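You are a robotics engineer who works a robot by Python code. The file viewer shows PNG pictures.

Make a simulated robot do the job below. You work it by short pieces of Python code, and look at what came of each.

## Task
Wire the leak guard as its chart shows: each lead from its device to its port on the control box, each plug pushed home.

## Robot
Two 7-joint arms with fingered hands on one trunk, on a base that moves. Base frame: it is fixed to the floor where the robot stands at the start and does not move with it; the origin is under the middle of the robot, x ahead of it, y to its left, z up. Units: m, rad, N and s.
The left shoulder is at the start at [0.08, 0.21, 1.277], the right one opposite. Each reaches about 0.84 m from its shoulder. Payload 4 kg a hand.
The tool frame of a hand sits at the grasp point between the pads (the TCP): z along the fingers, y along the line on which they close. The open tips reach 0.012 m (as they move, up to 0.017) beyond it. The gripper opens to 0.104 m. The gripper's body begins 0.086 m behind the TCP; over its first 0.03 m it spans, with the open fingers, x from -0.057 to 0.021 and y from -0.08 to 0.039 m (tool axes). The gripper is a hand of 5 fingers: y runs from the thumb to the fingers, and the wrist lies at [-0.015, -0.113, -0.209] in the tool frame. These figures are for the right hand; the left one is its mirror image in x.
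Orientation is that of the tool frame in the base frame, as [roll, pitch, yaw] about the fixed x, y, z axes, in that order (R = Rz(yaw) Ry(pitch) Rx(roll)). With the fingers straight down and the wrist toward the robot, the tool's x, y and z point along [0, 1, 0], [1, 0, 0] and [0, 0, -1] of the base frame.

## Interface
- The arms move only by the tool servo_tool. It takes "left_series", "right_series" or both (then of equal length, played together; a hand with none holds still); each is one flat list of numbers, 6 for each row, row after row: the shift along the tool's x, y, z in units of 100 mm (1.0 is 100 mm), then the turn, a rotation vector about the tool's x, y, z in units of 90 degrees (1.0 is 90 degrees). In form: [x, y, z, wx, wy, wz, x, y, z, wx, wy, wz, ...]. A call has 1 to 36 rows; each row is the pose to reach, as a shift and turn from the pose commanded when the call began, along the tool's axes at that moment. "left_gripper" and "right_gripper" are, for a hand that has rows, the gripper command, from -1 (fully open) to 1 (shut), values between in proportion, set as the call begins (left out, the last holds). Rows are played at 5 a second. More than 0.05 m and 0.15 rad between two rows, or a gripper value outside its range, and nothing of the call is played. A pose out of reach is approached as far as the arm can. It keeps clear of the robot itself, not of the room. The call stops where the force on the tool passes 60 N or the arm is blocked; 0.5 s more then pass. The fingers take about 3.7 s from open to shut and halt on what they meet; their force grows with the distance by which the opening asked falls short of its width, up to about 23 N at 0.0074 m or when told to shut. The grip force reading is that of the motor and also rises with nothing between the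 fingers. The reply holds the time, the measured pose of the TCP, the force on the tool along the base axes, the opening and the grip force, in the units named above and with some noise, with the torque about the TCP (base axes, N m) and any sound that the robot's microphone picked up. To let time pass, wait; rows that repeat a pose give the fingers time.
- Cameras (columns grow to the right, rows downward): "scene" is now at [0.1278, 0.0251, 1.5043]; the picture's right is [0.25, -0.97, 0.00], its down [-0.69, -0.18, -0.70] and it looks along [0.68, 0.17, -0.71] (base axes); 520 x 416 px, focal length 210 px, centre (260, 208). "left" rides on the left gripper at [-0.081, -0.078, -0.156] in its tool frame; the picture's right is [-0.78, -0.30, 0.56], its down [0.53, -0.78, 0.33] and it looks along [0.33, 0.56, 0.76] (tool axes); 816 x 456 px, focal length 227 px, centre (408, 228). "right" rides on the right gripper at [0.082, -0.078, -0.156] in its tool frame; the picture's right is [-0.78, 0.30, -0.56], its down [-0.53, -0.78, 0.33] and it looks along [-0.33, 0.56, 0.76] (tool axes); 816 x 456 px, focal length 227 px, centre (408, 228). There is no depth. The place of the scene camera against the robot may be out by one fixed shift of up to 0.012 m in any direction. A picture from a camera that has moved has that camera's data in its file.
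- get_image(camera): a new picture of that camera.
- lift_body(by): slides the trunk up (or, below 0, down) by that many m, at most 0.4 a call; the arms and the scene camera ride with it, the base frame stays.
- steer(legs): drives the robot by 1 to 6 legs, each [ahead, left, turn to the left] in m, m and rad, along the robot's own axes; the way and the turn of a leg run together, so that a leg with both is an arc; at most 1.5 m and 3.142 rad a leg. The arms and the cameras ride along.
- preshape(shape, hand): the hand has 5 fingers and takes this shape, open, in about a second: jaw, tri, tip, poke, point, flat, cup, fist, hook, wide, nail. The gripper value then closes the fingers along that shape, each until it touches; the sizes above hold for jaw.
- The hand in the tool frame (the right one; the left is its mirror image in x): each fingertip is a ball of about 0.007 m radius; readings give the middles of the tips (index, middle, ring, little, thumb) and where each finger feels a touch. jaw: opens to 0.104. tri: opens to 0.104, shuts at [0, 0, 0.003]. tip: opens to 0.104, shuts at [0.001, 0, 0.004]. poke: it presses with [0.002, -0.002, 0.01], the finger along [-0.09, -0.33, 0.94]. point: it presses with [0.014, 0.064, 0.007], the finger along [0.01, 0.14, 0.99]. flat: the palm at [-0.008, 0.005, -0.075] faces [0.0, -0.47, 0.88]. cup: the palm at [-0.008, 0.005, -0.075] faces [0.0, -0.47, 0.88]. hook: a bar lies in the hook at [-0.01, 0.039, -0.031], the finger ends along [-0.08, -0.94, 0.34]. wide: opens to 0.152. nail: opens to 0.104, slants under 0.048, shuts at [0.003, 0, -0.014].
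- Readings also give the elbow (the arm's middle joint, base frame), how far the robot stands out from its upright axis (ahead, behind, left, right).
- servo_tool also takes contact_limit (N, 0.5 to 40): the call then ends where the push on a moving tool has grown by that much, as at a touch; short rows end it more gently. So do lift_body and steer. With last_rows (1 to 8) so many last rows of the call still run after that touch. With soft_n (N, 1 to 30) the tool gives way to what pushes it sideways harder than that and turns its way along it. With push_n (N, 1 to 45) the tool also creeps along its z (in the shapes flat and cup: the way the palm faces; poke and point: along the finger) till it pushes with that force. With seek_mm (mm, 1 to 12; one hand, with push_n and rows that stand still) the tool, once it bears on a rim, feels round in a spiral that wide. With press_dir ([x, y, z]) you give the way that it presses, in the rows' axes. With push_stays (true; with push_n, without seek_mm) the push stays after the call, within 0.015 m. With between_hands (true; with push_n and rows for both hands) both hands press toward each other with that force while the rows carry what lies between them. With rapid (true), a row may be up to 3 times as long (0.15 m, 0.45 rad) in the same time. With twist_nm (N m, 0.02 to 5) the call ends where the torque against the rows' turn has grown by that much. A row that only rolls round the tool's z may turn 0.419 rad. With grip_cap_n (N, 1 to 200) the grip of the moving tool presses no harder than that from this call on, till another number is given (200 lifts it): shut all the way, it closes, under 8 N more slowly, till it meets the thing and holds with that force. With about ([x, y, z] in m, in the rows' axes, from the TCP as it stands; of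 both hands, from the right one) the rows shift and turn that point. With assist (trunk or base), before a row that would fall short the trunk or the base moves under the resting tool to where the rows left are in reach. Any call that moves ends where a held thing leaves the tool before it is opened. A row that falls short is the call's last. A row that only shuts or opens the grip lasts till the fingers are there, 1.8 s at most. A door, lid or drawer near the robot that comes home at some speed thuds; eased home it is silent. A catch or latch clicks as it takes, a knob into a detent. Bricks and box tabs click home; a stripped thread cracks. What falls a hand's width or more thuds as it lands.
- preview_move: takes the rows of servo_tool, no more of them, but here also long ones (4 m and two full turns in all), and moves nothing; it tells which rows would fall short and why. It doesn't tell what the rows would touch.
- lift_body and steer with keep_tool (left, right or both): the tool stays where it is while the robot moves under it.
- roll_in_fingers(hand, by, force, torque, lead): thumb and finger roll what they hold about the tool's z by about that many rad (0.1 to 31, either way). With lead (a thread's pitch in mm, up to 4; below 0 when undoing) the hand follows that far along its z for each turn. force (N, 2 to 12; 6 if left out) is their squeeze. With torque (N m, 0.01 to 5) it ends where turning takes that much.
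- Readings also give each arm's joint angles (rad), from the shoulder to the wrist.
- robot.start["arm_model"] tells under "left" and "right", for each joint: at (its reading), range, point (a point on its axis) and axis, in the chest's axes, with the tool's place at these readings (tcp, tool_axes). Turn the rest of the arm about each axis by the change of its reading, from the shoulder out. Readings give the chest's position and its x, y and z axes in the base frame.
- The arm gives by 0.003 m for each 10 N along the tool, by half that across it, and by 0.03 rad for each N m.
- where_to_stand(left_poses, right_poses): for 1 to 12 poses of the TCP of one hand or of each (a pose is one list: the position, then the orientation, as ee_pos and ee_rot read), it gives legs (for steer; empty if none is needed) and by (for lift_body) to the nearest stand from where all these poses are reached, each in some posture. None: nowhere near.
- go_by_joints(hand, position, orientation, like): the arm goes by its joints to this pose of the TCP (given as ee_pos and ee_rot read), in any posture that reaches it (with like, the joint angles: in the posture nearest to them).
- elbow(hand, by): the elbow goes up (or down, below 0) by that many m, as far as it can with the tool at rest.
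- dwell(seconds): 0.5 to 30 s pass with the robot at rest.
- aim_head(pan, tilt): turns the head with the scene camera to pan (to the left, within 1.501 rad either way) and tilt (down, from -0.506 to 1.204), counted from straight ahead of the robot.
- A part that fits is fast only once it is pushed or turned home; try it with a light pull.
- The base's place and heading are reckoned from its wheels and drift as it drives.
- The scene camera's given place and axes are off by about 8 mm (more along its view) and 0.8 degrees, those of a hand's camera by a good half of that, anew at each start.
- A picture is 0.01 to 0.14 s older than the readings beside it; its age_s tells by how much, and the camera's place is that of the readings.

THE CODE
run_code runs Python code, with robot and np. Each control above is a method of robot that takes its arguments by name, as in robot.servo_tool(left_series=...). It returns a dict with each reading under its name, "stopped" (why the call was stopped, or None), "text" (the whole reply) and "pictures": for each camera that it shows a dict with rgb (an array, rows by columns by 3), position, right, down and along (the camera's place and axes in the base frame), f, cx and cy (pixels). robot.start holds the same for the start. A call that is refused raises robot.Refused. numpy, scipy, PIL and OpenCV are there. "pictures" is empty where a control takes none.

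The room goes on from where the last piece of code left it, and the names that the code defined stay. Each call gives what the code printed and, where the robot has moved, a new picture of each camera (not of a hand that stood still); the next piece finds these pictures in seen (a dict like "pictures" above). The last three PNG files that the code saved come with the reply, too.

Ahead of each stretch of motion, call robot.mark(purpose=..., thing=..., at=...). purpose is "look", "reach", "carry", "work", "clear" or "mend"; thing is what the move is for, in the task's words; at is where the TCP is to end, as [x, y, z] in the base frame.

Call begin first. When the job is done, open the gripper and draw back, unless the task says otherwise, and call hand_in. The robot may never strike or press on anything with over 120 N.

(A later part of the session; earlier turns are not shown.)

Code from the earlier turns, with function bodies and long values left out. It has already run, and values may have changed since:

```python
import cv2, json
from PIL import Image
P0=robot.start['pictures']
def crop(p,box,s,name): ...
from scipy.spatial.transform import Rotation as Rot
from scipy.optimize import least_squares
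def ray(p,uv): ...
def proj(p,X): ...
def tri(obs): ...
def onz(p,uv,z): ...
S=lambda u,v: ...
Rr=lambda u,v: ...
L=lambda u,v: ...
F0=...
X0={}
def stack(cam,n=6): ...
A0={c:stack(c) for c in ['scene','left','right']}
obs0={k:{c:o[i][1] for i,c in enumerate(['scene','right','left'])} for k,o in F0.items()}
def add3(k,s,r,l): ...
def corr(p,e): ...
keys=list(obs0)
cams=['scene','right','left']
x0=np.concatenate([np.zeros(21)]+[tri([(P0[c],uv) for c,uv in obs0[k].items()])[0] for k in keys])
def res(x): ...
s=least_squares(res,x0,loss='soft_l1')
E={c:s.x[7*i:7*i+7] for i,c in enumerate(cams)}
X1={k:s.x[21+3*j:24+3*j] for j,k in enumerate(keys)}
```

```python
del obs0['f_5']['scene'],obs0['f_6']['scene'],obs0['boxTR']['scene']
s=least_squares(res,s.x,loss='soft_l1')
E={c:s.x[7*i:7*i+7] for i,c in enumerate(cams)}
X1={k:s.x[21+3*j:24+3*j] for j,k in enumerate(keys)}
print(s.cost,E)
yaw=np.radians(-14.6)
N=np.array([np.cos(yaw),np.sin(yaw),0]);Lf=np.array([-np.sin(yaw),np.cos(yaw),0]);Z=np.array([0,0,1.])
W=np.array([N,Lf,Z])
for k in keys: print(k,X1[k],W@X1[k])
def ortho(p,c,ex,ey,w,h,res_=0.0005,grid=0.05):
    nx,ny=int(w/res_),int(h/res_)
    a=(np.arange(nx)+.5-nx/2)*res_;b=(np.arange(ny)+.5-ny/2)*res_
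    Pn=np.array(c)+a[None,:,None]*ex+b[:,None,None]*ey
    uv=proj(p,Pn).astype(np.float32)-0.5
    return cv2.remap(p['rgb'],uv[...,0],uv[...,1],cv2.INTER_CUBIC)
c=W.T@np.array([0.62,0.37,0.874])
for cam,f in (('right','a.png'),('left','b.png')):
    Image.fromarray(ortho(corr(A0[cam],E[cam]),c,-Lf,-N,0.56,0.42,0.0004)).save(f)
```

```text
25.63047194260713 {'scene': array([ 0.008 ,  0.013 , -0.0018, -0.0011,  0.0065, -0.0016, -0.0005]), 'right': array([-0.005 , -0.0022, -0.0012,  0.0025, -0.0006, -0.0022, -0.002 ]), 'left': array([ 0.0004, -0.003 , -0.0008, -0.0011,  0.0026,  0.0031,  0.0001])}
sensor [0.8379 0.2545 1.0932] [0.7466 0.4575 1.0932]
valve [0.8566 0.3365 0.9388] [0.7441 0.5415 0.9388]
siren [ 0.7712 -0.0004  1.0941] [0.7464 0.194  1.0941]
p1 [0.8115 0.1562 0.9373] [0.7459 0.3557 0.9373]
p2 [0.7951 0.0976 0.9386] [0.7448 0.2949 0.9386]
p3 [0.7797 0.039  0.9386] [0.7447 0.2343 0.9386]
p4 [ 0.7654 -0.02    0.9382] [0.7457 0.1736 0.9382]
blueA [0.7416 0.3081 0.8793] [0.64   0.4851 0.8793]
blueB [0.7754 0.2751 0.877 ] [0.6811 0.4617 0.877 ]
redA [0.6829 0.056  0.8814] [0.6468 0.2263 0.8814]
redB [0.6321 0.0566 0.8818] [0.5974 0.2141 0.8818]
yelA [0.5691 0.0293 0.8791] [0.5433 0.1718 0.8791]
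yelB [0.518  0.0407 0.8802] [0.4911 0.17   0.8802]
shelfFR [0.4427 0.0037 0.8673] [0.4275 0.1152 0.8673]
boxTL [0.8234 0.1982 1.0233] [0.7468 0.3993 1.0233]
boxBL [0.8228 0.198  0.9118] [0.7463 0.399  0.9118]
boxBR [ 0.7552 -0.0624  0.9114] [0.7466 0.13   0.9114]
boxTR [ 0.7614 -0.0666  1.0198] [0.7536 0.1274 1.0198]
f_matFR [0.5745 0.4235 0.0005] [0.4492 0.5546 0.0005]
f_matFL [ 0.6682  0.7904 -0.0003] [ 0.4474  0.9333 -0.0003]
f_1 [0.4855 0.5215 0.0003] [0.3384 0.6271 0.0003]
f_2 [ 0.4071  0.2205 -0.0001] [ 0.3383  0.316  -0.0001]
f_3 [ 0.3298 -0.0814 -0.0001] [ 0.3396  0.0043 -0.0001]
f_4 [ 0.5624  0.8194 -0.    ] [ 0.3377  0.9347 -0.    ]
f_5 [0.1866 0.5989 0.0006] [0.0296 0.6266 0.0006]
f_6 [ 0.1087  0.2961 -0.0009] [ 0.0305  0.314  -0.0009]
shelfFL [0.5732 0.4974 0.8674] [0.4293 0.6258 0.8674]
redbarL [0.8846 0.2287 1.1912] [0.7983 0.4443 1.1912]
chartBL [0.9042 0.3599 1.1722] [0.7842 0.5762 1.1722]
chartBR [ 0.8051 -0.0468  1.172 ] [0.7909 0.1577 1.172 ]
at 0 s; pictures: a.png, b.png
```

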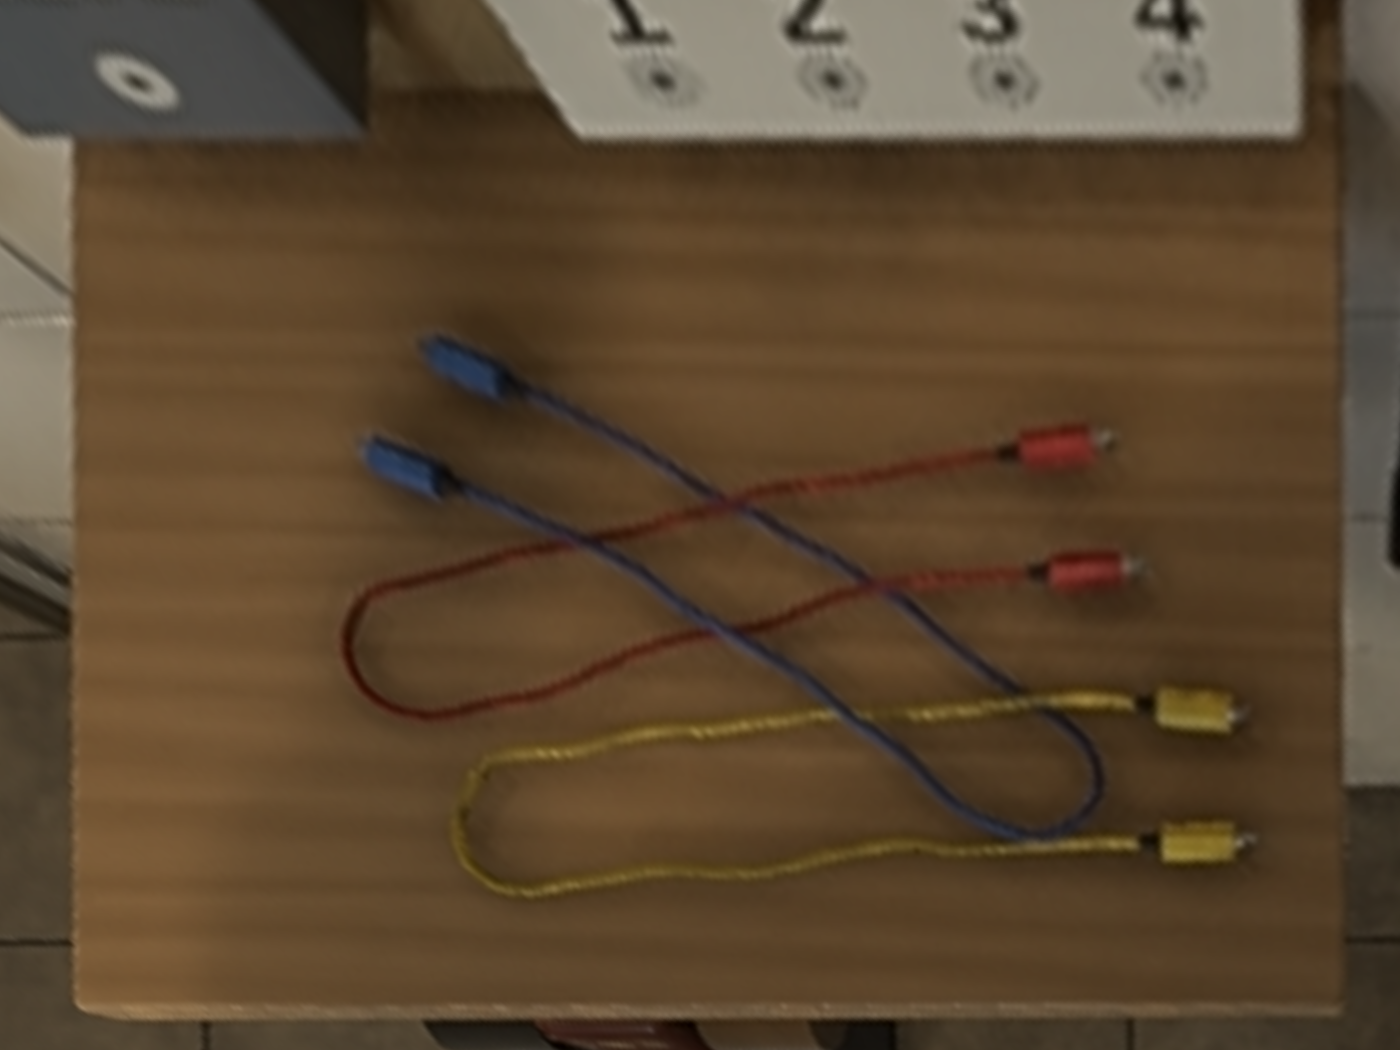

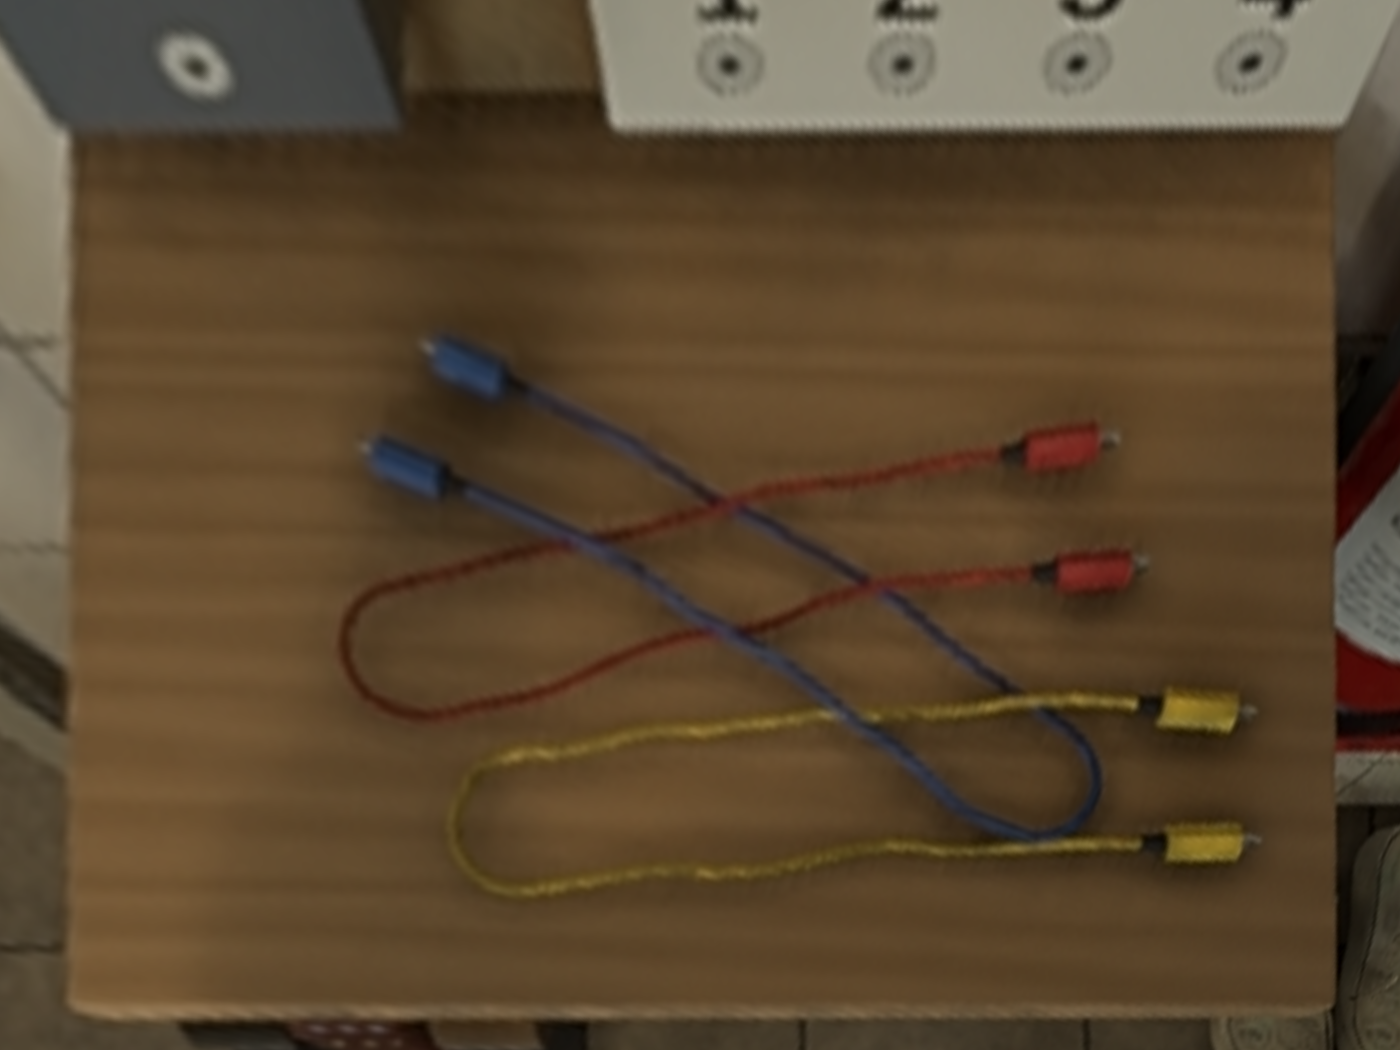

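```python
Q0={c:corr(A0[c],E[c]) for c in cams}
for nm,a,b in [('gauge',(1080,607),(1263,693)),('poletop',(553,529),(455,79)),('extbottom',(1005,843),(1068,850))]:
    X,r=tri([(Q0['scene'],np.array(a)/3),(Q0['right'],np.array(b)/3)]);print(nm,W@X,r)
for nm,uv in [('basefront',(740,1115)),('basefront2',(868,1160)),('shoe',(985,1090))]:
    print(nm,W@onz(Q0['scene'],np.array(uv)/3,0.0),W@onz(Q0['scene'],np.array(uv)/3,0.25))
def Pw(n,l,z): return W.T@np.array([n,l,z])
def dirw(a): a=np.radians(a);return N*np.cos(a)+Lf*np.sin(a)
def grip_R(pin,side,th):
    # side=+1: tool y = pin turned +90 deg (wrist to the right of the pin); th = tilt of the fingers toward the pin
    th=np.radians(th);y=side*np.cross(Z,pin);z=pin*np.sin(th)-Z*np.cos(th)
    return np.array([np.cross(y,z),y,z]).T
def rpy(R): return Rot.from_matrix(R).as_euler('xyz')
def Rm(e): return Rot.from_euler('xyz',e).as_matrix()
pose=lambda p,R:[float(v) for v in list(p)+list(rpy(R))]
lp=[pose(Pw(0.64,0.485,0.88),grip_R(dirw(66),-1,35)),pose(Pw(0.681,0.462,0.88),grip_R(dirw(66),-1,35)),pose(Pw(0.725,0.5415,0.939),grip_R(N,-1,35)),pose(Pw(0.725,0.295,0.939),grip_R(N,-1,35))]
rp=[pose(Pw(0.647,0.226,0.88),grip_R(dirw(-83),1,35)),pose(Pw(0.491,0.17,0.88),grip_R(dirw(-90),1,35))]+[pose(Pw(0.725,l,z),grip_R(N,1,35)) for l,z in[(0.356,0.939),(0.174,0.939),(0.194,1.094),(0.4575,1.094)]]
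print(robot.where_to_stand(left_poses=lp,right_poses=rp))
AM=robot.start['arm_model']
def fk(hand,q):
    m=AM[hand];R=np.eye(3);t=np.zeros(3);pts=[]
    for i in range(7):
        a=np.array(m['axis'][i]);a=a/np.linalg.norm(a);p=np.array(m['point'][i]);pts.append(R@p+t)
        Ri=Rot.from_rotvec(a*(q[i]-m['at'][i])).as_matrix();t=t+R@(p-Ri@p);R=R@Ri
    return R@np.array(m['tcp'])+t,R@np.array(m['tool_axes']).T,np.array(pts)
def ik(hand,p,R,q0,w=0.02):
    rg=np.array(AM[hand]['range']);mid=rg.mean(1);hw=(rg[:,1]-rg[:,0])/2
    def f(q):
        a,b,_=fk(hand,q);return np.concatenate([(a-p)*10,Rot.from_matrix(b@R.T).as_rotvec()*2,w*((q-mid)/hw)**2])
    s=least_squares(f,np.clip(q0,rg[:,0]+1e-3,rg[:,1]-1e-3),bounds=(rg[:,0],rg[:,1]));return s.x,np.abs(s.fun[:6]).max()
ch=Pw(0.09,0.36,1.278);Rc=W.T
for hand,ps in(('left',lp),('right',rp),('right',lp),('left',rp)):
    for p in ps:
        q,e=ik(hand,Rc.T@(np.array(p[:3])-ch),Rc.T@Rm(p[3:]),np.array(AM[hand]['at']))
        print(hand,np.round(q,2),round(e,3),np.round(W@(Rc@fk(hand,q)[2][3]+ch),2))
    print()
```

```text
gauge [ 0.6857 -0.007   1.0366] [[0.7, -0.3], [-0.9, -0.1]]
poletop [0.6448 0.7415 0.8893] [[-0.1, -0.1], [0.3, 0.4]]
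extbottom [ 0.6344 -0.0493  0.6227] [[0.5, -0.0], [-0.5, -0.1]]
basefront [0.2288 0.1846 0.    ] [0.2093 0.1612 0.25  ]
basefront2 [ 0.2852 -0.0525  0.    ] [ 0.2563 -0.0363  0.25  ]
shoe [ 0.4893 -0.2097  0.    ] [ 0.4263 -0.1673  0.25  ]
{'stopped': None, 'text': 'legs: [[0.3, 0.075, 0.0]]\nby: 0.0', 'legs': [[0.3, 0.075, 0.0]], 'by': 0.0, 'pictures': {}}
left [-0.49  0.27  0.12  1.48 -0.55 -1.06 -0.17] 0.0 [0.22 0.54 0.98]
left [-0.55  0.43  0.21  1.29 -0.6  -1.01 -0.16] 0.0 [0.26 0.51 1.  ]
left [ 0.65  0.82 -0.9   1.13  1.26 -1.1  -1.76] 0.0 [0.33 0.71 1.07]
left [ 0.05  0.86 -0.83  1.02  0.89 -0.85 -1.24] 0.0 [0.39 0.59 1.07]

right [-0.69  0.42  0.35  1.32 -0.82 -1.18  0.11] 0.0 [0.24 0.22 1.  ]
right [ 1.09  0.36 -1.93  1.85 -0.52 -1.65  0.6 ] 0.0 [0.2  0.04 1.  ]
right [ 0.26  0.83 -0.91  1.12  0.99 -0.9  -1.35] 0.0 [0.37 0.08 1.07]
right [ 0.65  0.83 -0.9   1.13  1.26 -1.1  -1.76] 0.0 [0.33 0.01 1.07]
right [ 0.66  1.14 -0.94  1.29  1.38 -1.24 -1.41] 0.0 [ 0.37 -0.03  1.14]
right [-0.01  1.17 -0.85  1.1   0.94 -1.1  -0.98] 0.0 [0.44 0.14 1.15]

right [-0.69  0.45 -0.    1.2  -0.44 -0.9   1.46] 0.0 [0.25 0.22 1.  ]
right [-0.66  0.52  0.11  1.11 -0.39 -0.82  1.31] 0.0 [0.27 0.23 1.01]
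right [-0.85  1.28 -0.31  0.03 -0.52 -1.35  2.76] 0.298 [0.36 0.36 1.17]
right [-0.85  0.89  0.76  0.86 -1.39 -1.33  2.19] 0.0 [0.3  0.33 1.08]

left [-0.47  0.48 -0.17  1.16 -0.02 -0.78  0.99] 0.0 [0.28 0.52 1.  ]
left [-0.54  0.24 -0.44  1.49 -0.22 -0.9   1.29] 0.0 [0.22 0.55 0.98]
left [-0.82  1.01  0.61  0.56 -1.37 -1.42  2.4 ] 0.0 [0.33 0.38 1.11]
left [-0.86  1.28 -0.07  0.03 -0.76 -1.34  2.76] 0.305 [0.35 0.36 1.17]
left [-0.85  1.52 -0.09  0.03 -0.75 -1.59  2.58] 0.178 [0.37 0.35 1.24]
left [-0.91  1.12  0.87  1.15 -1.52 -1.42  1.78] 0.0 [0.32 0.35 1.14]
at 0 s; pictures: scene
```

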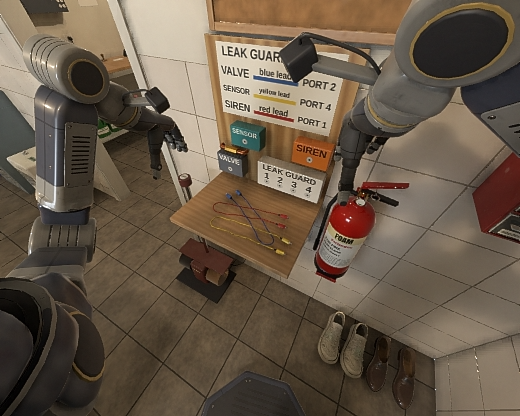

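```python
tgt=Pw(0.075,0.36,0)[:2]-np.array([0.0016,-0.0015]);om=yaw
V=np.array([[np.sin(om),-(1-np.cos(om))],[1-np.cos(om),np.sin(om)]])/om
v=np.linalg.solve(V,tgt);print(v)
robot.mark(purpose='reach',thing='blue lead',at=[float(a) for a in X1['blueA']])
r=robot.steer(legs=[[float(v[0]),float(v[1]),float(om)]])
print(r['text']);ST=dict(r)
```

```text
[0.1187 0.3498]
clock: 2.9
left_ee_pos: [0.708, 0.5261, 1.22]
left_ee_rot: [-3.137, 0.002, 1.328]
left_force: [-0.8, -0.1, 0.2]
left_moment: [-0.01, 0.0, 0.0]
left_width: 0.1038
left_grip_force: 0.1
left_shape: jaw
left_fingertips: [[-0.0056, 0.0585, 0.0027], [0.0111, 0.0597, 0.0041], [0.0271, 0.0596, 0.0], [0.043, 0.0571, -0.0194], [-0.0004, -0.0587, 0.0017]]
left_joint angles: [0.859, 1.258, -0.531, 1.756, 0.916, -2.014, 0.295]
left_elbow: [0.5063, 0.6871, 1.1676]
right_ee_pos: [0.5566, 0.1776, 1.2933]
right_ee_rot: [-3.139, 0.002, 1.327]
right_force: [0.2, 0.3, -0.6]
right_moment: [0.0, -0.03, -0.01]
right_width: 0.1037
right_grip_force: 0.0
right_shape: jaw
right_fingertips: [[0.0061, 0.0581, 0.0025], [-0.0109, 0.0592, 0.0037], [-0.028, 0.0588, 0.0003], [-0.0432, 0.0568, -0.0193], [0.0009, -0.0592, 0.0021]]
right_joint angles: [0.384, 1.899, -0.923, 1.765, 1.356, -2.016, 1.279]
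right_elbow: [0.4085, -0.076, 1.3663]
trunk travel left (down, up): [-0.652, 0.188]
robot x, y, heading: [0.1575, 0.3341, -0.246]
stands out: [0.564, 0.27, 0.503, 0.402]
chest position: [0.1614, 0.3307, 1.2769]
chest axes: [[0.9704, -0.2417, -0.0029], [0.2417, 0.9704, -0.0015], [0.0032, 0.0008, 1.0]]
head pan, tilt: [0.251, 0.792]
at 3 s; pictures: scene, right, left
```

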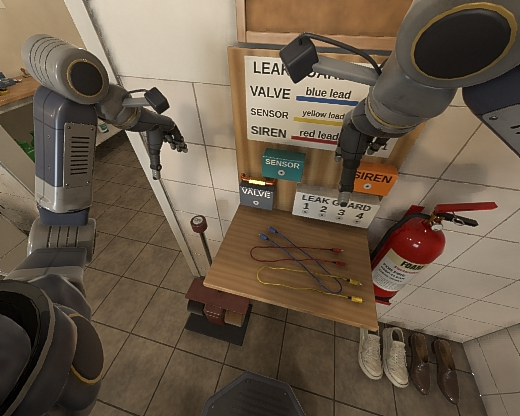

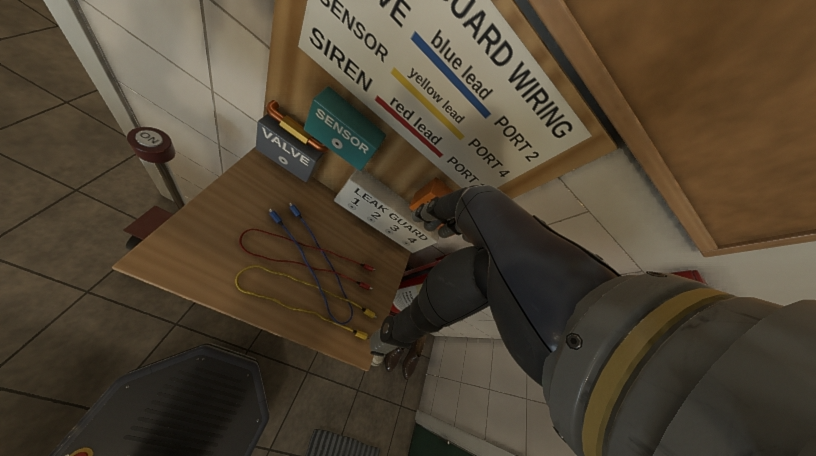

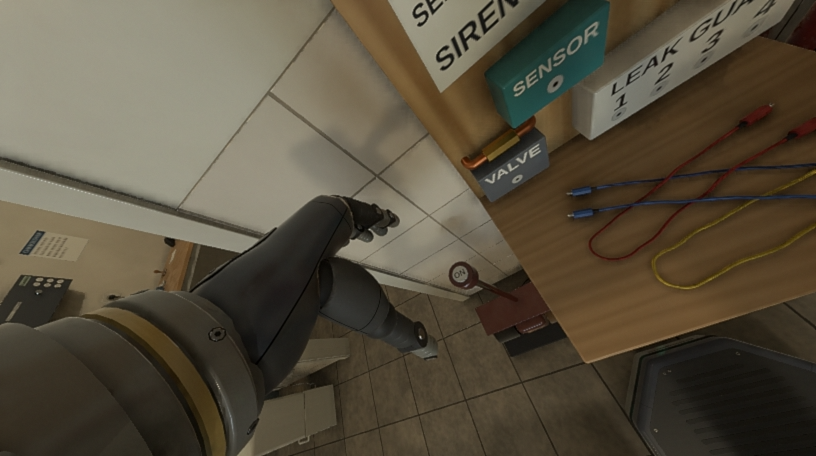

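```python
A1={c:stack(c) for c in cams}
def upd(r):
    ST.update({k:v for k,v in r.items()});return r
r=upd(robot.preshape(shape='tip',hand='left'));print(r['text'])
crop(A1['scene'],(190,130,400,340),6,'a.png')
crop(A1['right'],(200,80,460,380),4,'b.png')
crop(A1['left'],(456,0,816,300),4,'c.png')
```

```text
clock: 3.8
left_ee_pos: [0.7094, 0.5251, 1.221]
left_ee_rot: [-3.139, 0.002, 1.326]
left_force: [0.3, 0.6, 0.5]
left_moment: [0.0, 0.02, -0.02]
left_width: 0.0978
left_grip_force: 0.2
left_shape: tip
left_fingertips: [[0.0002, 0.0584, 0.0023], [0.0095, -0.003, -0.0458], [0.0252, -0.0068, -0.053], [0.0365, -0.0093, -0.057], [-0.0004, -0.0587, 0.0017]]
left_joint angles: [0.859, 1.26, -0.531, 1.758, 0.916, -2.014, 0.295]
left_elbow: [0.5116, 0.6832, 1.1713]
right_ee_pos: [0.5567, 0.1748, 1.2935]
right_ee_rot: [-3.139, 0.002, 1.327]
right_force: [-0.7, 0.0, 0.4]
right_moment: [-0.02, 0.0, -0.05]
right_width: 0.1037
right_grip_force: 0.1
right_shape: jaw
right_fingertips: [[0.0061, 0.0581, 0.0025], [-0.0109, 0.0592, 0.0037], [-0.028, 0.0588, 0.0003], [-0.0432, 0.0568, -0.0193], [0.0009, -0.0592, 0.0021]]
right_joint angles: [0.386, 1.899, -0.922, 1.765, 1.356, -2.016, 1.279]
right_elbow: [0.4085, -0.076, 1.3663]
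trunk travel left (down, up): [-0.652, 0.188]
robot x, y, heading: [0.1575, 0.334, -0.246]
stands out: [0.554, 0.27, 0.502, 0.403]
chest position: [0.1607, 0.33, 1.2768]
chest axes: [[0.9703, -0.2418, -0.0026], [0.2418, 0.9703, -0.0006], [0.0027, 0.0, 1.0]]
head pan, tilt: [0.251, 0.792]
at 4 s; pictures: scene, left, a.png, b.png, c.png
```

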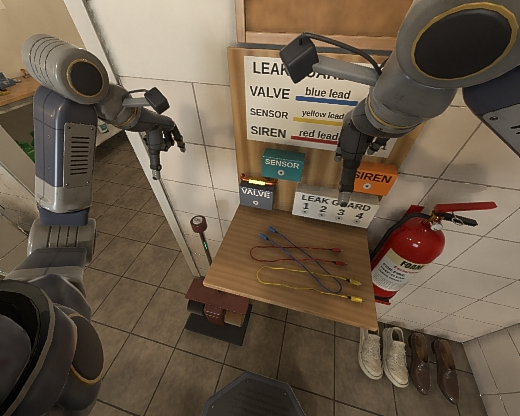

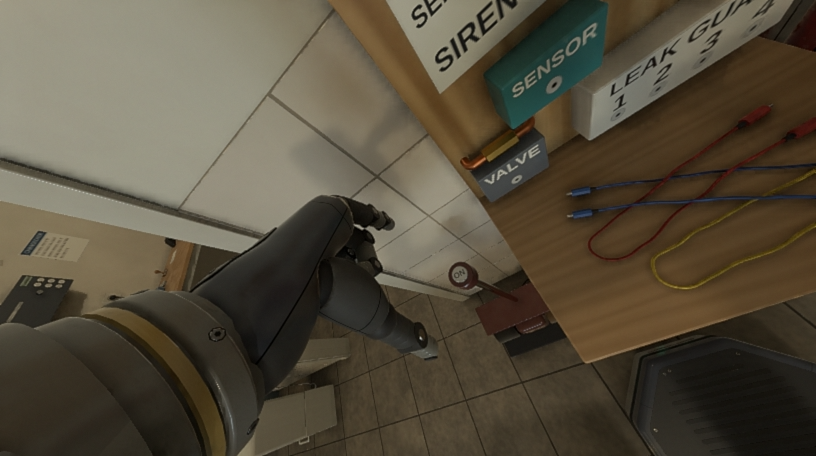

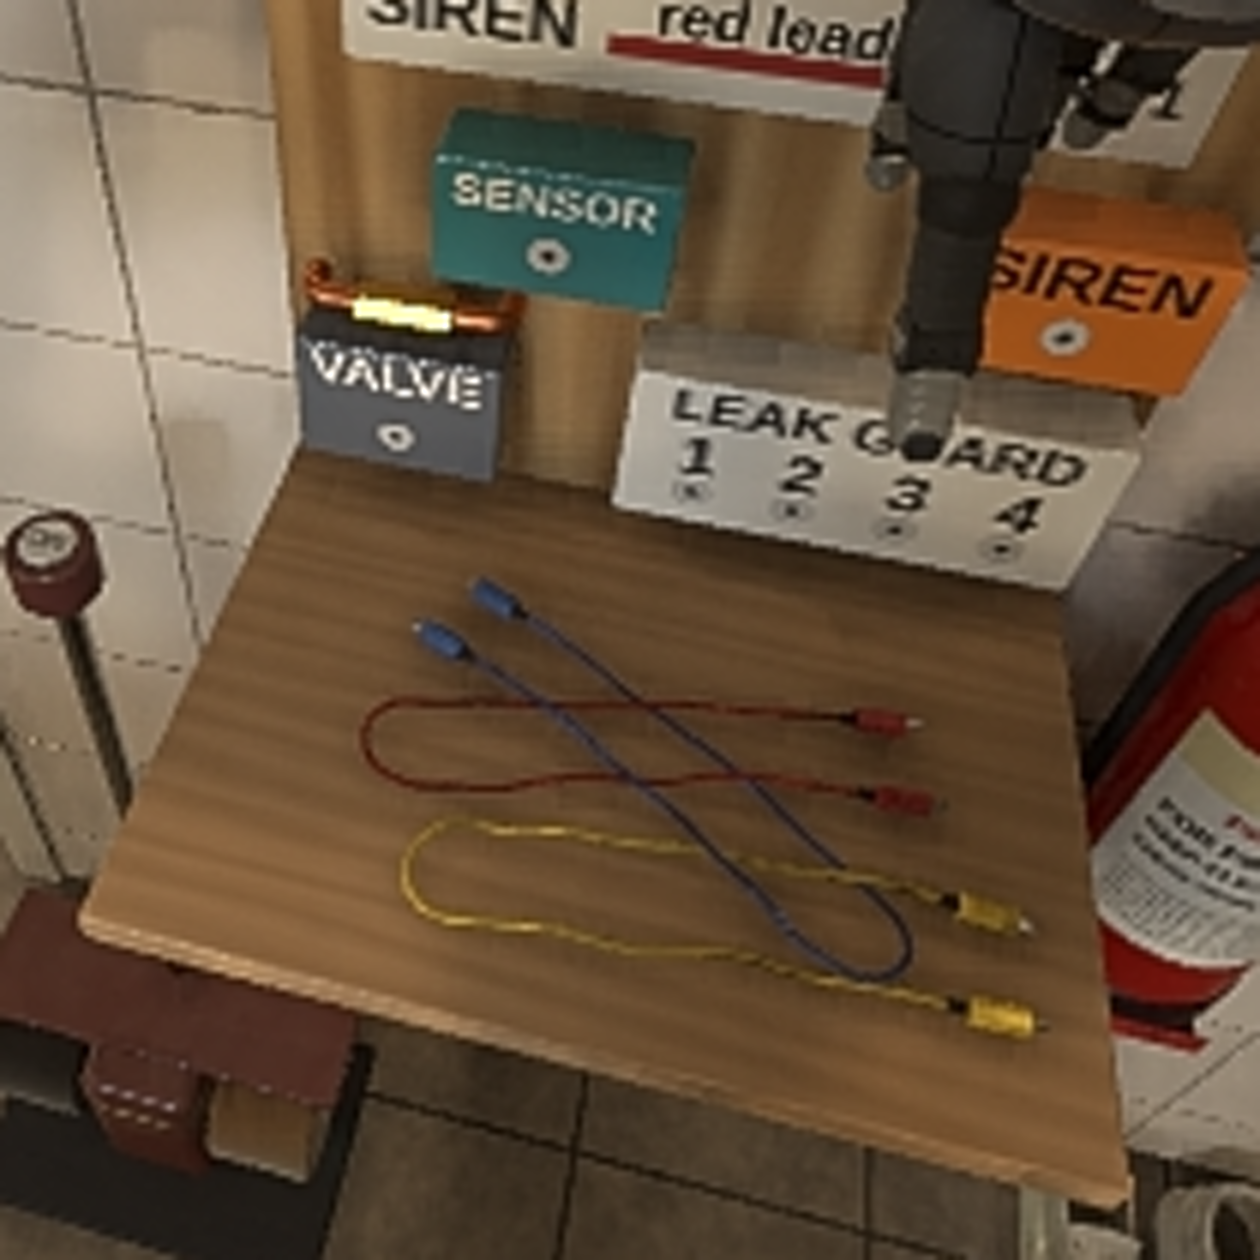

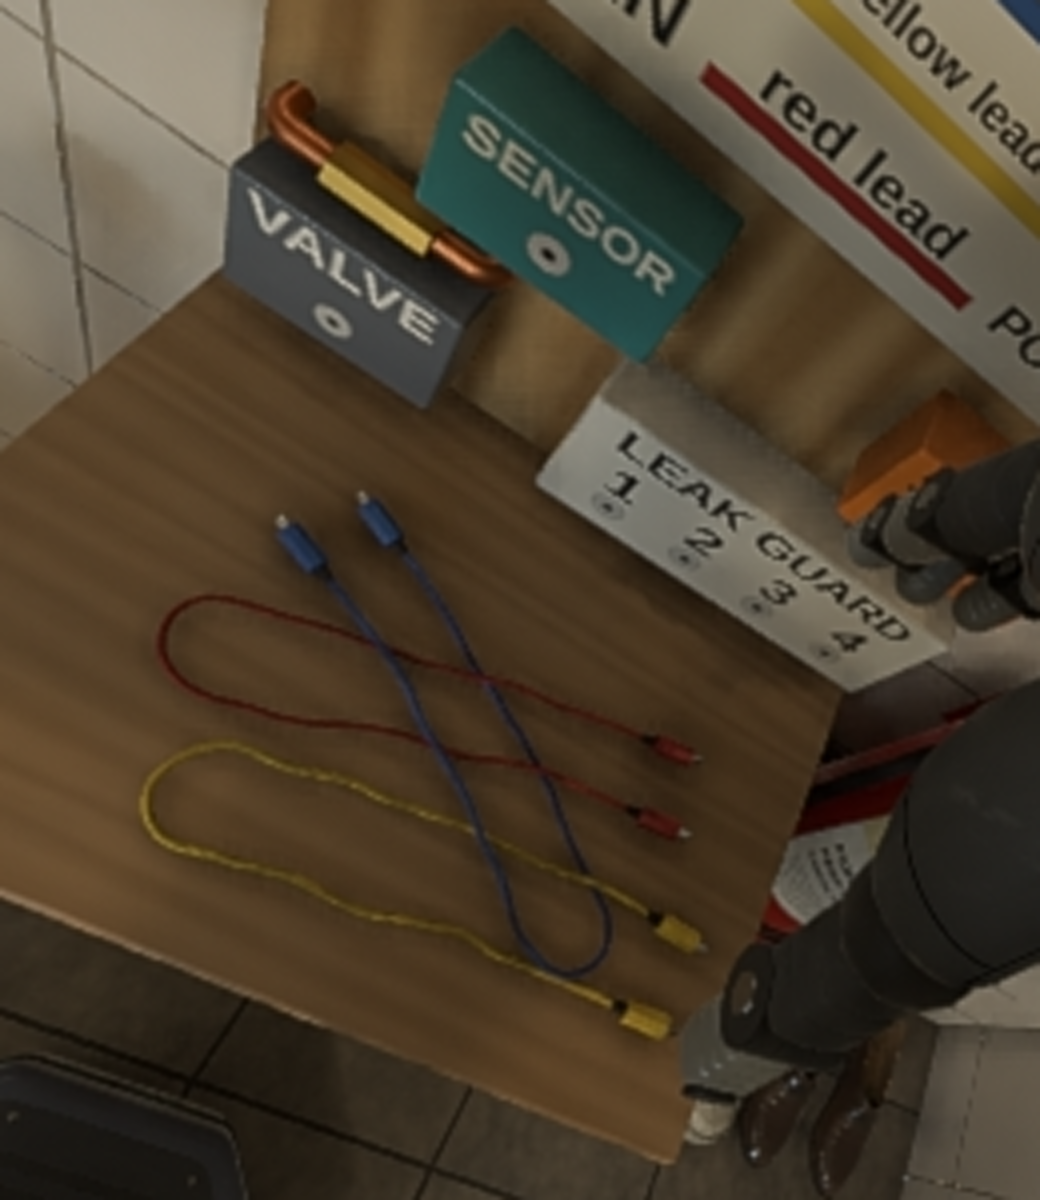

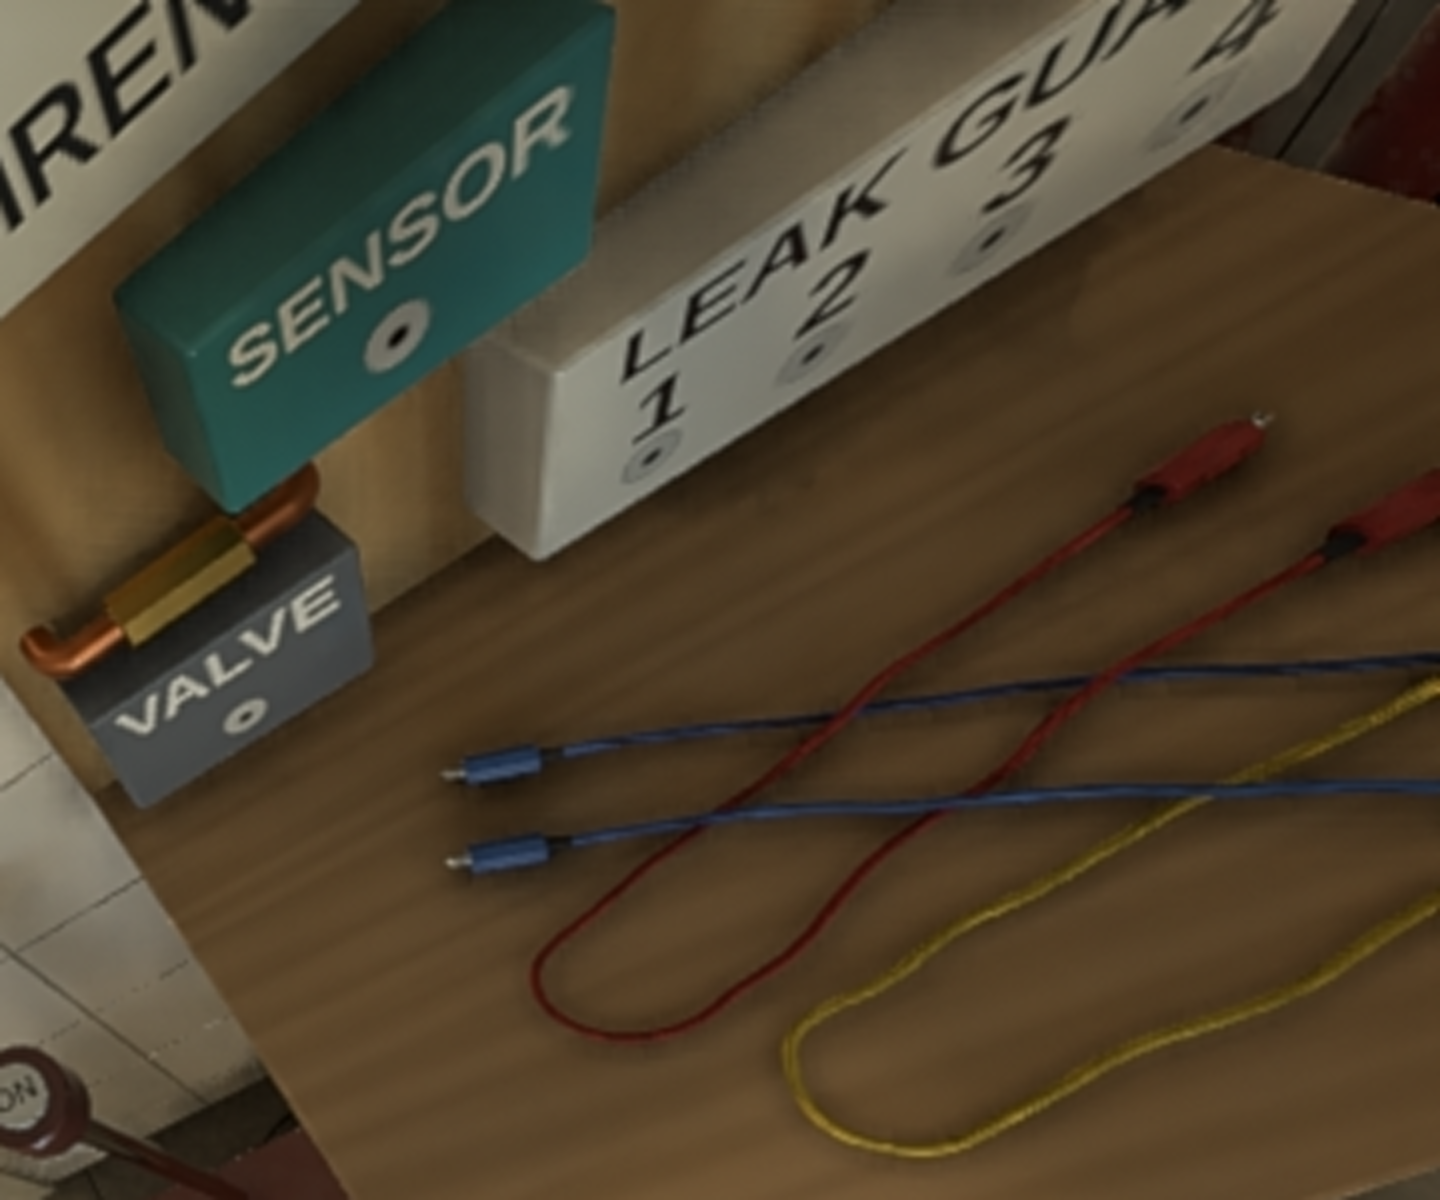

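```python
A2={c:stack(c) for c in cams}
socks=['valve','p1','p2','p3','p4','sensor','siren']
def find_hole(p,X,search=0.012,show=None):
    rs=0.00025;w=2*search+0.026
    im=ortho(p,X,-Lf,-Z,w,w,rs);g=im.astype(np.float32).min(2)
    yy,xx=np.mgrid[-36:37,-36:37];rr=np.hypot(xx,yy)*rs
    a=np.exp(-(rr/0.0025)**2);b=np.exp(-((rr-0.0062)/0.0012)**2)
    k=(b/b.sum()-a/a.sum()).astype(np.float32)
    sc=cv2.filter2D(g,-1,k);n=sc.shape[0];m=int(0.013/rs)
    sub=sc[m:-m,m:-m];j,i=np.unravel_index(sub.argmax(),sub.shape);j+=m;i+=m
    pk=sc[j,i];loc=np.clip(sc[j-14:j+15,i-14:i+15]-0.5*pk,0,None);y2,x2=np.mgrid[-14:15,-14:15]
    i2=i+(loc*x2).sum()/loc.sum();j2=j+(loc*y2).sum()/loc.sum()
    Y=X-Lf*(i2+.5-n/2)*rs-Z*(j2+.5-n/2)*rs
    if show is not None:
        im=im.copy();cv2.drawMarker(im,(int(i2),int(j2)),(255,0,0),cv2.MARKER_CROSS,8,1);show.append(cv2.resize(im,(200,200)))
    return proj(p,Y),pk
tiles=[];found={}
for nm,A in(('A0',A0),('A2',A2)):
  for c in cams:
    row=[]
    for k in socks:
        uv,pk=find_hole(corr(A[c],E[c]),X1[k],0.014,row);found[nm,c,k]=uv
    tiles.append(np.hstack(row))
Image.fromarray(np.vstack(tiles)).save('a.png')
```

```text
code9:13: RuntimeWarning: invalid value encountered in scalar divide
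  i2=i+(loc*x2).sum()/loc.sum();j2=j+(loc*y2).sum()/loc.sum()
Traceback (most recent call last):
  File "code9", line 23, in <module>
    uv,pk=find_hole(corr(A[c],E[c]),X1[k],0.014,row);found[nm,c,k]=uv
          ~~~~~~~~~^^^^^^^^^^^^^^^^^^^^^^^^^^^^^^^^^
  File "code9", line 16, in find_hole
    im=im.copy();cv2.drawMarker(im,(int(i2),int(j2)),(255,0,0),cv2.MARKER_CROSS,8,1);show.append(cv2.resize(im,(200,200)))
                                    ~~~^^^^
ValueError: cannot convert float NaN to integer
at 9 s; pictures: none, as the robot has not moved
```

```python
_fh=find_hole
def find_hole(p,X,search=0.012,show=None):
    try: return _fh(p,X,search,show)
    except ValueError:
        if show is not None: show.append(np.zeros((200,200,3),np.uint8))
        return None,0
import warnings;warnings.filterwarnings('ignore')
tiles=[];found={}
for nm,A in(('A0',A0),('A2',A2)):
  for c in cams:
    row=[]
    for k in socks:
        uv,pk=find_hole(corr(A[c],E[c]),X1[k],0.014,row);found[nm,c,k]=uv
    tiles.append(np.hstack(row))
Image.fromarray(np.vstack(tiles)).save('a.png')
for c in cams: print(A1[c]['position'],A2[c]['position'],A1[c]['along'],A2[c]['along'])
```

```text
[0.2882 0.3248 1.5043] [0.2876 0.3237 1.5043] [ 0.6999  0.004  -0.7142] [ 0.7003  0.0044 -0.7139]
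[0.5014 0.2734 1.4483] [0.5018 0.2739 1.448 ] [ 0.4567 -0.4599 -0.7616] [ 0.4559 -0.4592 -0.7624]
[0.615  0.4662 1.3772] [0.6155 0.4655 1.375 ] [ 0.6173  0.1907 -0.7632] [ 0.6178  0.191  -0.7628]
at 9 s; pictures: a.png
```

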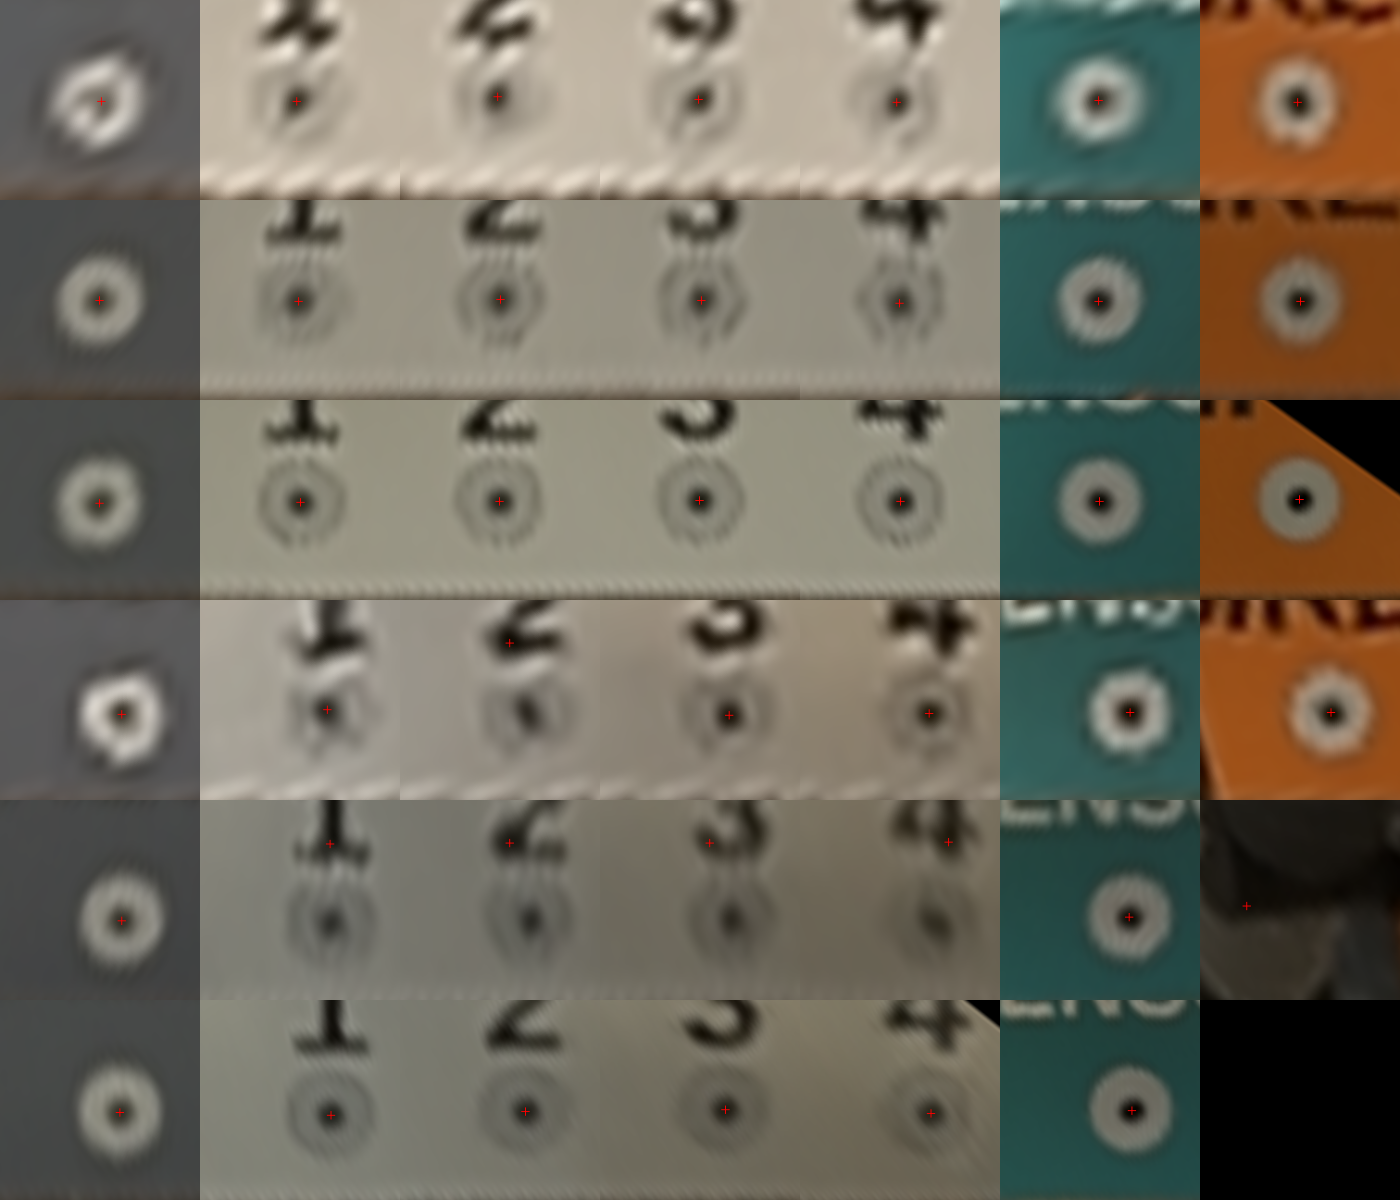

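```python
VIEWS=[]
for c in cams:
    o={k:v[c] for k,v in obs0.items() if c in v and k!='boxTR'}
    for k in socks:o[k]=found['A0',c,k]
    VIEWS.append(dict(cam=c,p=A0[c],obs=o,old=True))
sh=-Lf*0.008-Z*0.004
for c in cams:
    o={}
    for k in socks:
        if k=='siren' and c!='scene':continue
        o[k]=find_hole(corr(A2[c],E[c]),X1[k]+sh,0.004)[0]
    VIEWS.append(dict(cam=c,p=A2[c],obs=o,old=False))
f=lambda d,x,y,s:{k:np.array([x+u/s,y+v/s]) for k,(u,v) in d.items()}
VIEWS.append(dict(cam='scene',p=A1['scene'],old=False,obs=f(dict(blueA=(441,639),blueB=(496,597),redA=(881,722),redB=(904,800),yelA=(990,912),yelB=(1002,1015),boxBL=(612,506),boxBR=(1064,590),chartBL=(345,53),chartBR=(1189,168)),190,130,6)))
VIEWS.append(dict(cam='right',p=A1['right'],old=False,obs=f(dict(blueA=(301,547),blueB=(381,522),redA=(675,749),redB=(659,823),yelA=(679,932),yelB=(646,1019),boxBL=(537,482),boxBR=(850,691),boxTL=(602,397)),200,80,4)))
VIEWS.append(dict(cam='left',p=A1['left'],old=False,obs=f(dict(blueA=(509,853),blueB=(503,765),redA=(1205,461),boxBL=(539,560),boxTL=(558,370)),456,0,4)))
PT={k:X1[k].copy() for k in X1 if k!='boxTR'}
from scipy.sparse import lil_matrix
def BA(verbose=True):
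    global E,PT,ODO,yaw,N,Lf,W
    ks=list(PT);nv=len(VIEWS);o1=21+6+1;o2=o1+6*nv
    x0=np.concatenate([E[c] for c in cams]+[globals().get('ODO',np.zeros(6)),[yaw]]+[v.get('e',np.zeros(6)) for v in VIEWS]+[PT[k] for k in ks])
    idx={k:i for i,k in enumerate(ks)}
    for v in VIEWS:
        v['ii']=[idx[k] for k in v['obs']];v['uv']=np.array(list(v['obs'].values()));v['w']=np.array([1/0.2 if k in socks else 1/0.5 for k in v['obs']])[:,None]
    si=[idx[k] for k in socks];fi=[idx[k] for k in ks if k.startswith('f_')]
    def pr(x,i,v,X):
        c=cams.index(v['cam']);e=x[7*c:7*c+7].copy();e[:6]+=x[o1+6*i:o1+6*i+6]
        Y=X[v['ii']]
        if v['old']:Y=Rot.from_rotvec(x[24:27]).apply(Y)+x[21:24]
        return proj(corr(v['p'],e),Y)-v['uv']
    def res(x):
        r=[];X=x[o2:].reshape(-1,3)
        for i,c in enumerate(cams):
            e=x[7*i:7*i+7];s=1 if c=='scene' else .5
            r+=[e[:3]/(0.008*s),e[3:6]/(0.010*s),[e[6]/0.003]]
        r.append(x[21:27]/np.array([.02,.02,.0005,.0005,.0005,.03]))
        for i,v in enumerate(VIEWS):
            r+=[x[o1+6*i:o1+6*i+6]/np.array([.0005]*3+[.001]*3),(pr(x,i,v,X)*v['w']).ravel()]
        d=X[si]@np.array([np.cos(x[27]),np.sin(x[27]),0]);r.append((d-d.mean())/0.0003)
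        z=X[si[1:5],2];r.append((z-z.mean())/0.0003)
        r.append(X[fi,2]/0.003)
        return np.concatenate(r)
    s=least_squares(res,x0,loss='soft_l1',x_scale=0.001,max_nfev=30);x=s.x
    E={c:x[7*i:7*i+7] for i,c in enumerate(cams)};ODO=x[21:27];yaw=x[27]
    N=np.array([np.cos(yaw),np.sin(yaw),0]);Lf=np.array([-np.sin(yaw),np.cos(yaw),0]);W=np.array([N,Lf,Z])
    X=x[o2:].reshape(-1,3);PT={k:X[i] for k,i in idx.items()}
    sd=np.sqrt(np.diag(np.linalg.pinv(s.jac.T@s.jac)))
    for i,v in enumerate(VIEWS):v['e']=x[o1+6*i:o1+6*i+6]
    if verbose:
        print('cost',s.cost,len(s.fun),'yaw',np.degrees(yaw),'odo',ODO)
        for i,c in enumerate(cams):print(c,E[c],sd[7*i:7*i+7])
        for k in ks:
            if k in socks or k[:3] in('blu','red','yel','she'):print(k,W@PT[k],sd[o2+3*idx[k]:o2+3*idx[k]+3])
        print([ (v['cam'][0],round(float(np.abs(pr(x,i,v,X)).max()),1)) for i,v in enumerate(VIEWS)])
BA()
```

```text
cost 30.578548262885533 350 yaw -14.439880557112579 odo [ 0.0013  0.0051  0.0002 -0.0001 -0.0002 -0.0012]
scene [ 0.0062  0.009   0.0002 -0.0032  0.0079 -0.0017 -0.0003] [0.0046 0.0047 0.0045 0.0036 0.0038 0.0035 0.0027]
right [-0.0067 -0.004  -0.0018  0.0026  0.0007 -0.0027 -0.0015] [0.0048 0.0038 0.0032 0.0033 0.0029 0.0033 0.0029]
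left [ 0.0019 -0.003  -0.0021 -0.0001  0.0017  0.0024  0.    ] [0.0037 0.0044 0.0034 0.0031 0.0026 0.0035 0.0023]
sensor [0.7414 0.4479 1.0974] [0.0047 0.0047 0.0039]
valve [0.7414 0.5325 0.9425] [0.0048 0.0046 0.0045]
siren [0.7414 0.1882 1.0979] [0.0047 0.0058 0.0039]
p1 [0.7414 0.3478 0.9429] [0.0047 0.0051 0.0045]
p2 [0.7414 0.288  0.943 ] [0.0047 0.0054 0.0045]
p3 [0.7414 0.2279 0.9429] [0.0047 0.0056 0.0044]
p4 [0.7414 0.1679 0.943 ] [0.0047 0.006  0.0044]
blueA [0.6371 0.4758 0.8856] [0.0044 0.0046 0.0049]
blueB [0.6764 0.4515 0.8852] [0.0046 0.0047 0.0049]
redA [0.6452 0.2202 0.8856] [0.0044 0.0056 0.0048]
redB [0.596  0.2083 0.8866] [0.0044 0.0056 0.0052]
yelA [0.5421 0.1664 0.885 ] [0.0043 0.0057 0.0052]
yelB [0.4899 0.1648 0.8861] [0.0042 0.0057 0.0051]
shelfFR [0.4272 0.1107 0.8729] [0.0043 0.006  0.0053]
shelfFL [0.4298 0.6165 0.8718] [0.0044 0.0059 0.0071]
redbarL [0.7942 0.4354 1.1937] [0.0087 0.0048 0.0047]
[('s', 1.0), ('r', 0.8), ('l', 0.6), ('s', 0.2), ('r', 0.1), ('l', 0.0), ('s', 0.5), ('r', 0.4), ('l', 0.6)]
at 9 s; pictures: none, as the robot has not moved
```

```python
LOG=[]
def upd(r):
    ST.update({k:v for k,v in r.items()});LOG.append(r);return r
def cur(h): return np.array(ST[h+'_ee_pos']),Rm(ST[h+'_ee_rot'])
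def rows_for(p0,R0,poses):
    out=[]
    for p,R in poses: out+=list(R0.T@(p-p0)/0.1)+list(Rot.from_matrix(R0.T@R).as_rotvec()/(np.pi/2))
    return [float(a) for a in out]
from math import comb
def path(p0,R0,p1,R1,via=(),step=0.03,astep=0.11,rspan=(0,1),nmin=2):
    C=np.array([p0]+list(via)+[p1]);m=len(C)-1;rv=Rot.from_matrix(R0.T@R1).as_rotvec()
    for n in range(nmin,37):
        t=np.arange(n+1)/n;s=0.35*t+0.65*(3*t**2-2*t**3)
        Pn=sum(comb(m,i)*(s**i*(1-s)**(m-i))[:,None]*C[i] for i in range(m+1))
        u=np.clip((s-rspan[0])/(rspan[1]-rspan[0]),0,1)
        if np.linalg.norm(np.diff(Pn,axis=0),axis=1).max()<=step and np.diff(u).max()*np.linalg.norm(rv)<=astep:break
    return [(Pn[i],R0@Rot.from_rotvec(rv*u[i]).as_matrix()) for i in range(1,n+1)]
def brief(r,h):
    print('\n'.join(l for l in r['text'].split('\n') if not l.startswith(('right' if h=='left' else 'left','stands','head pan','chest axes','trunk'))))
    p,R=cur(h);print('panel pos',W@p,'F',W@np.array(r[h+'_force']),'stopped',r['stopped'])
def move(h,p1,R1=None,g=None,via=(),step=0.03,astep=0.11,rspan=(0,1),hold=0,nmin=2,preview=False,quiet=False,**kw):
    p0,R0=cur(h)
    if R1 is None:R1=R0
    ps=path(p0,R0,np.array(p1),R1,via,step,astep,rspan,nmin);ps+=[ps[-1]]*hold
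    a={h+'_series':rows_for(p0,R0,ps)}
    if preview:
        r=robot.preview_move(**a);print(len(ps),r['text']);return r
    if g is not None:a[h+'_gripper']=g
    r=upd(robot.servo_tool(**a,**kw))
    if not quiet:brief(r,h)
    return r
def mark(purpose,thing,at): robot.mark(purpose=purpose,thing=thing,at=[float(a) for a in at])
TH=42
Rg=grip_R(dirw(68),-1,TH);ph=PT['blueA']+Z*0.05
r=move('left',ph,Rg,via=[ph+Z*0.10],step=0.04,preview=True)
```

```text
14 every row is in reach
left fingertips at the last pose, as now bent (base frame): [[0.782, 0.269, 0.934], [0.716, 0.284, 0.976], [0.718, 0.291, 0.993], [0.719, 0.295, 1.005], [0.687, 0.339, 0.934]]
at 11 s; pictures: scene
```

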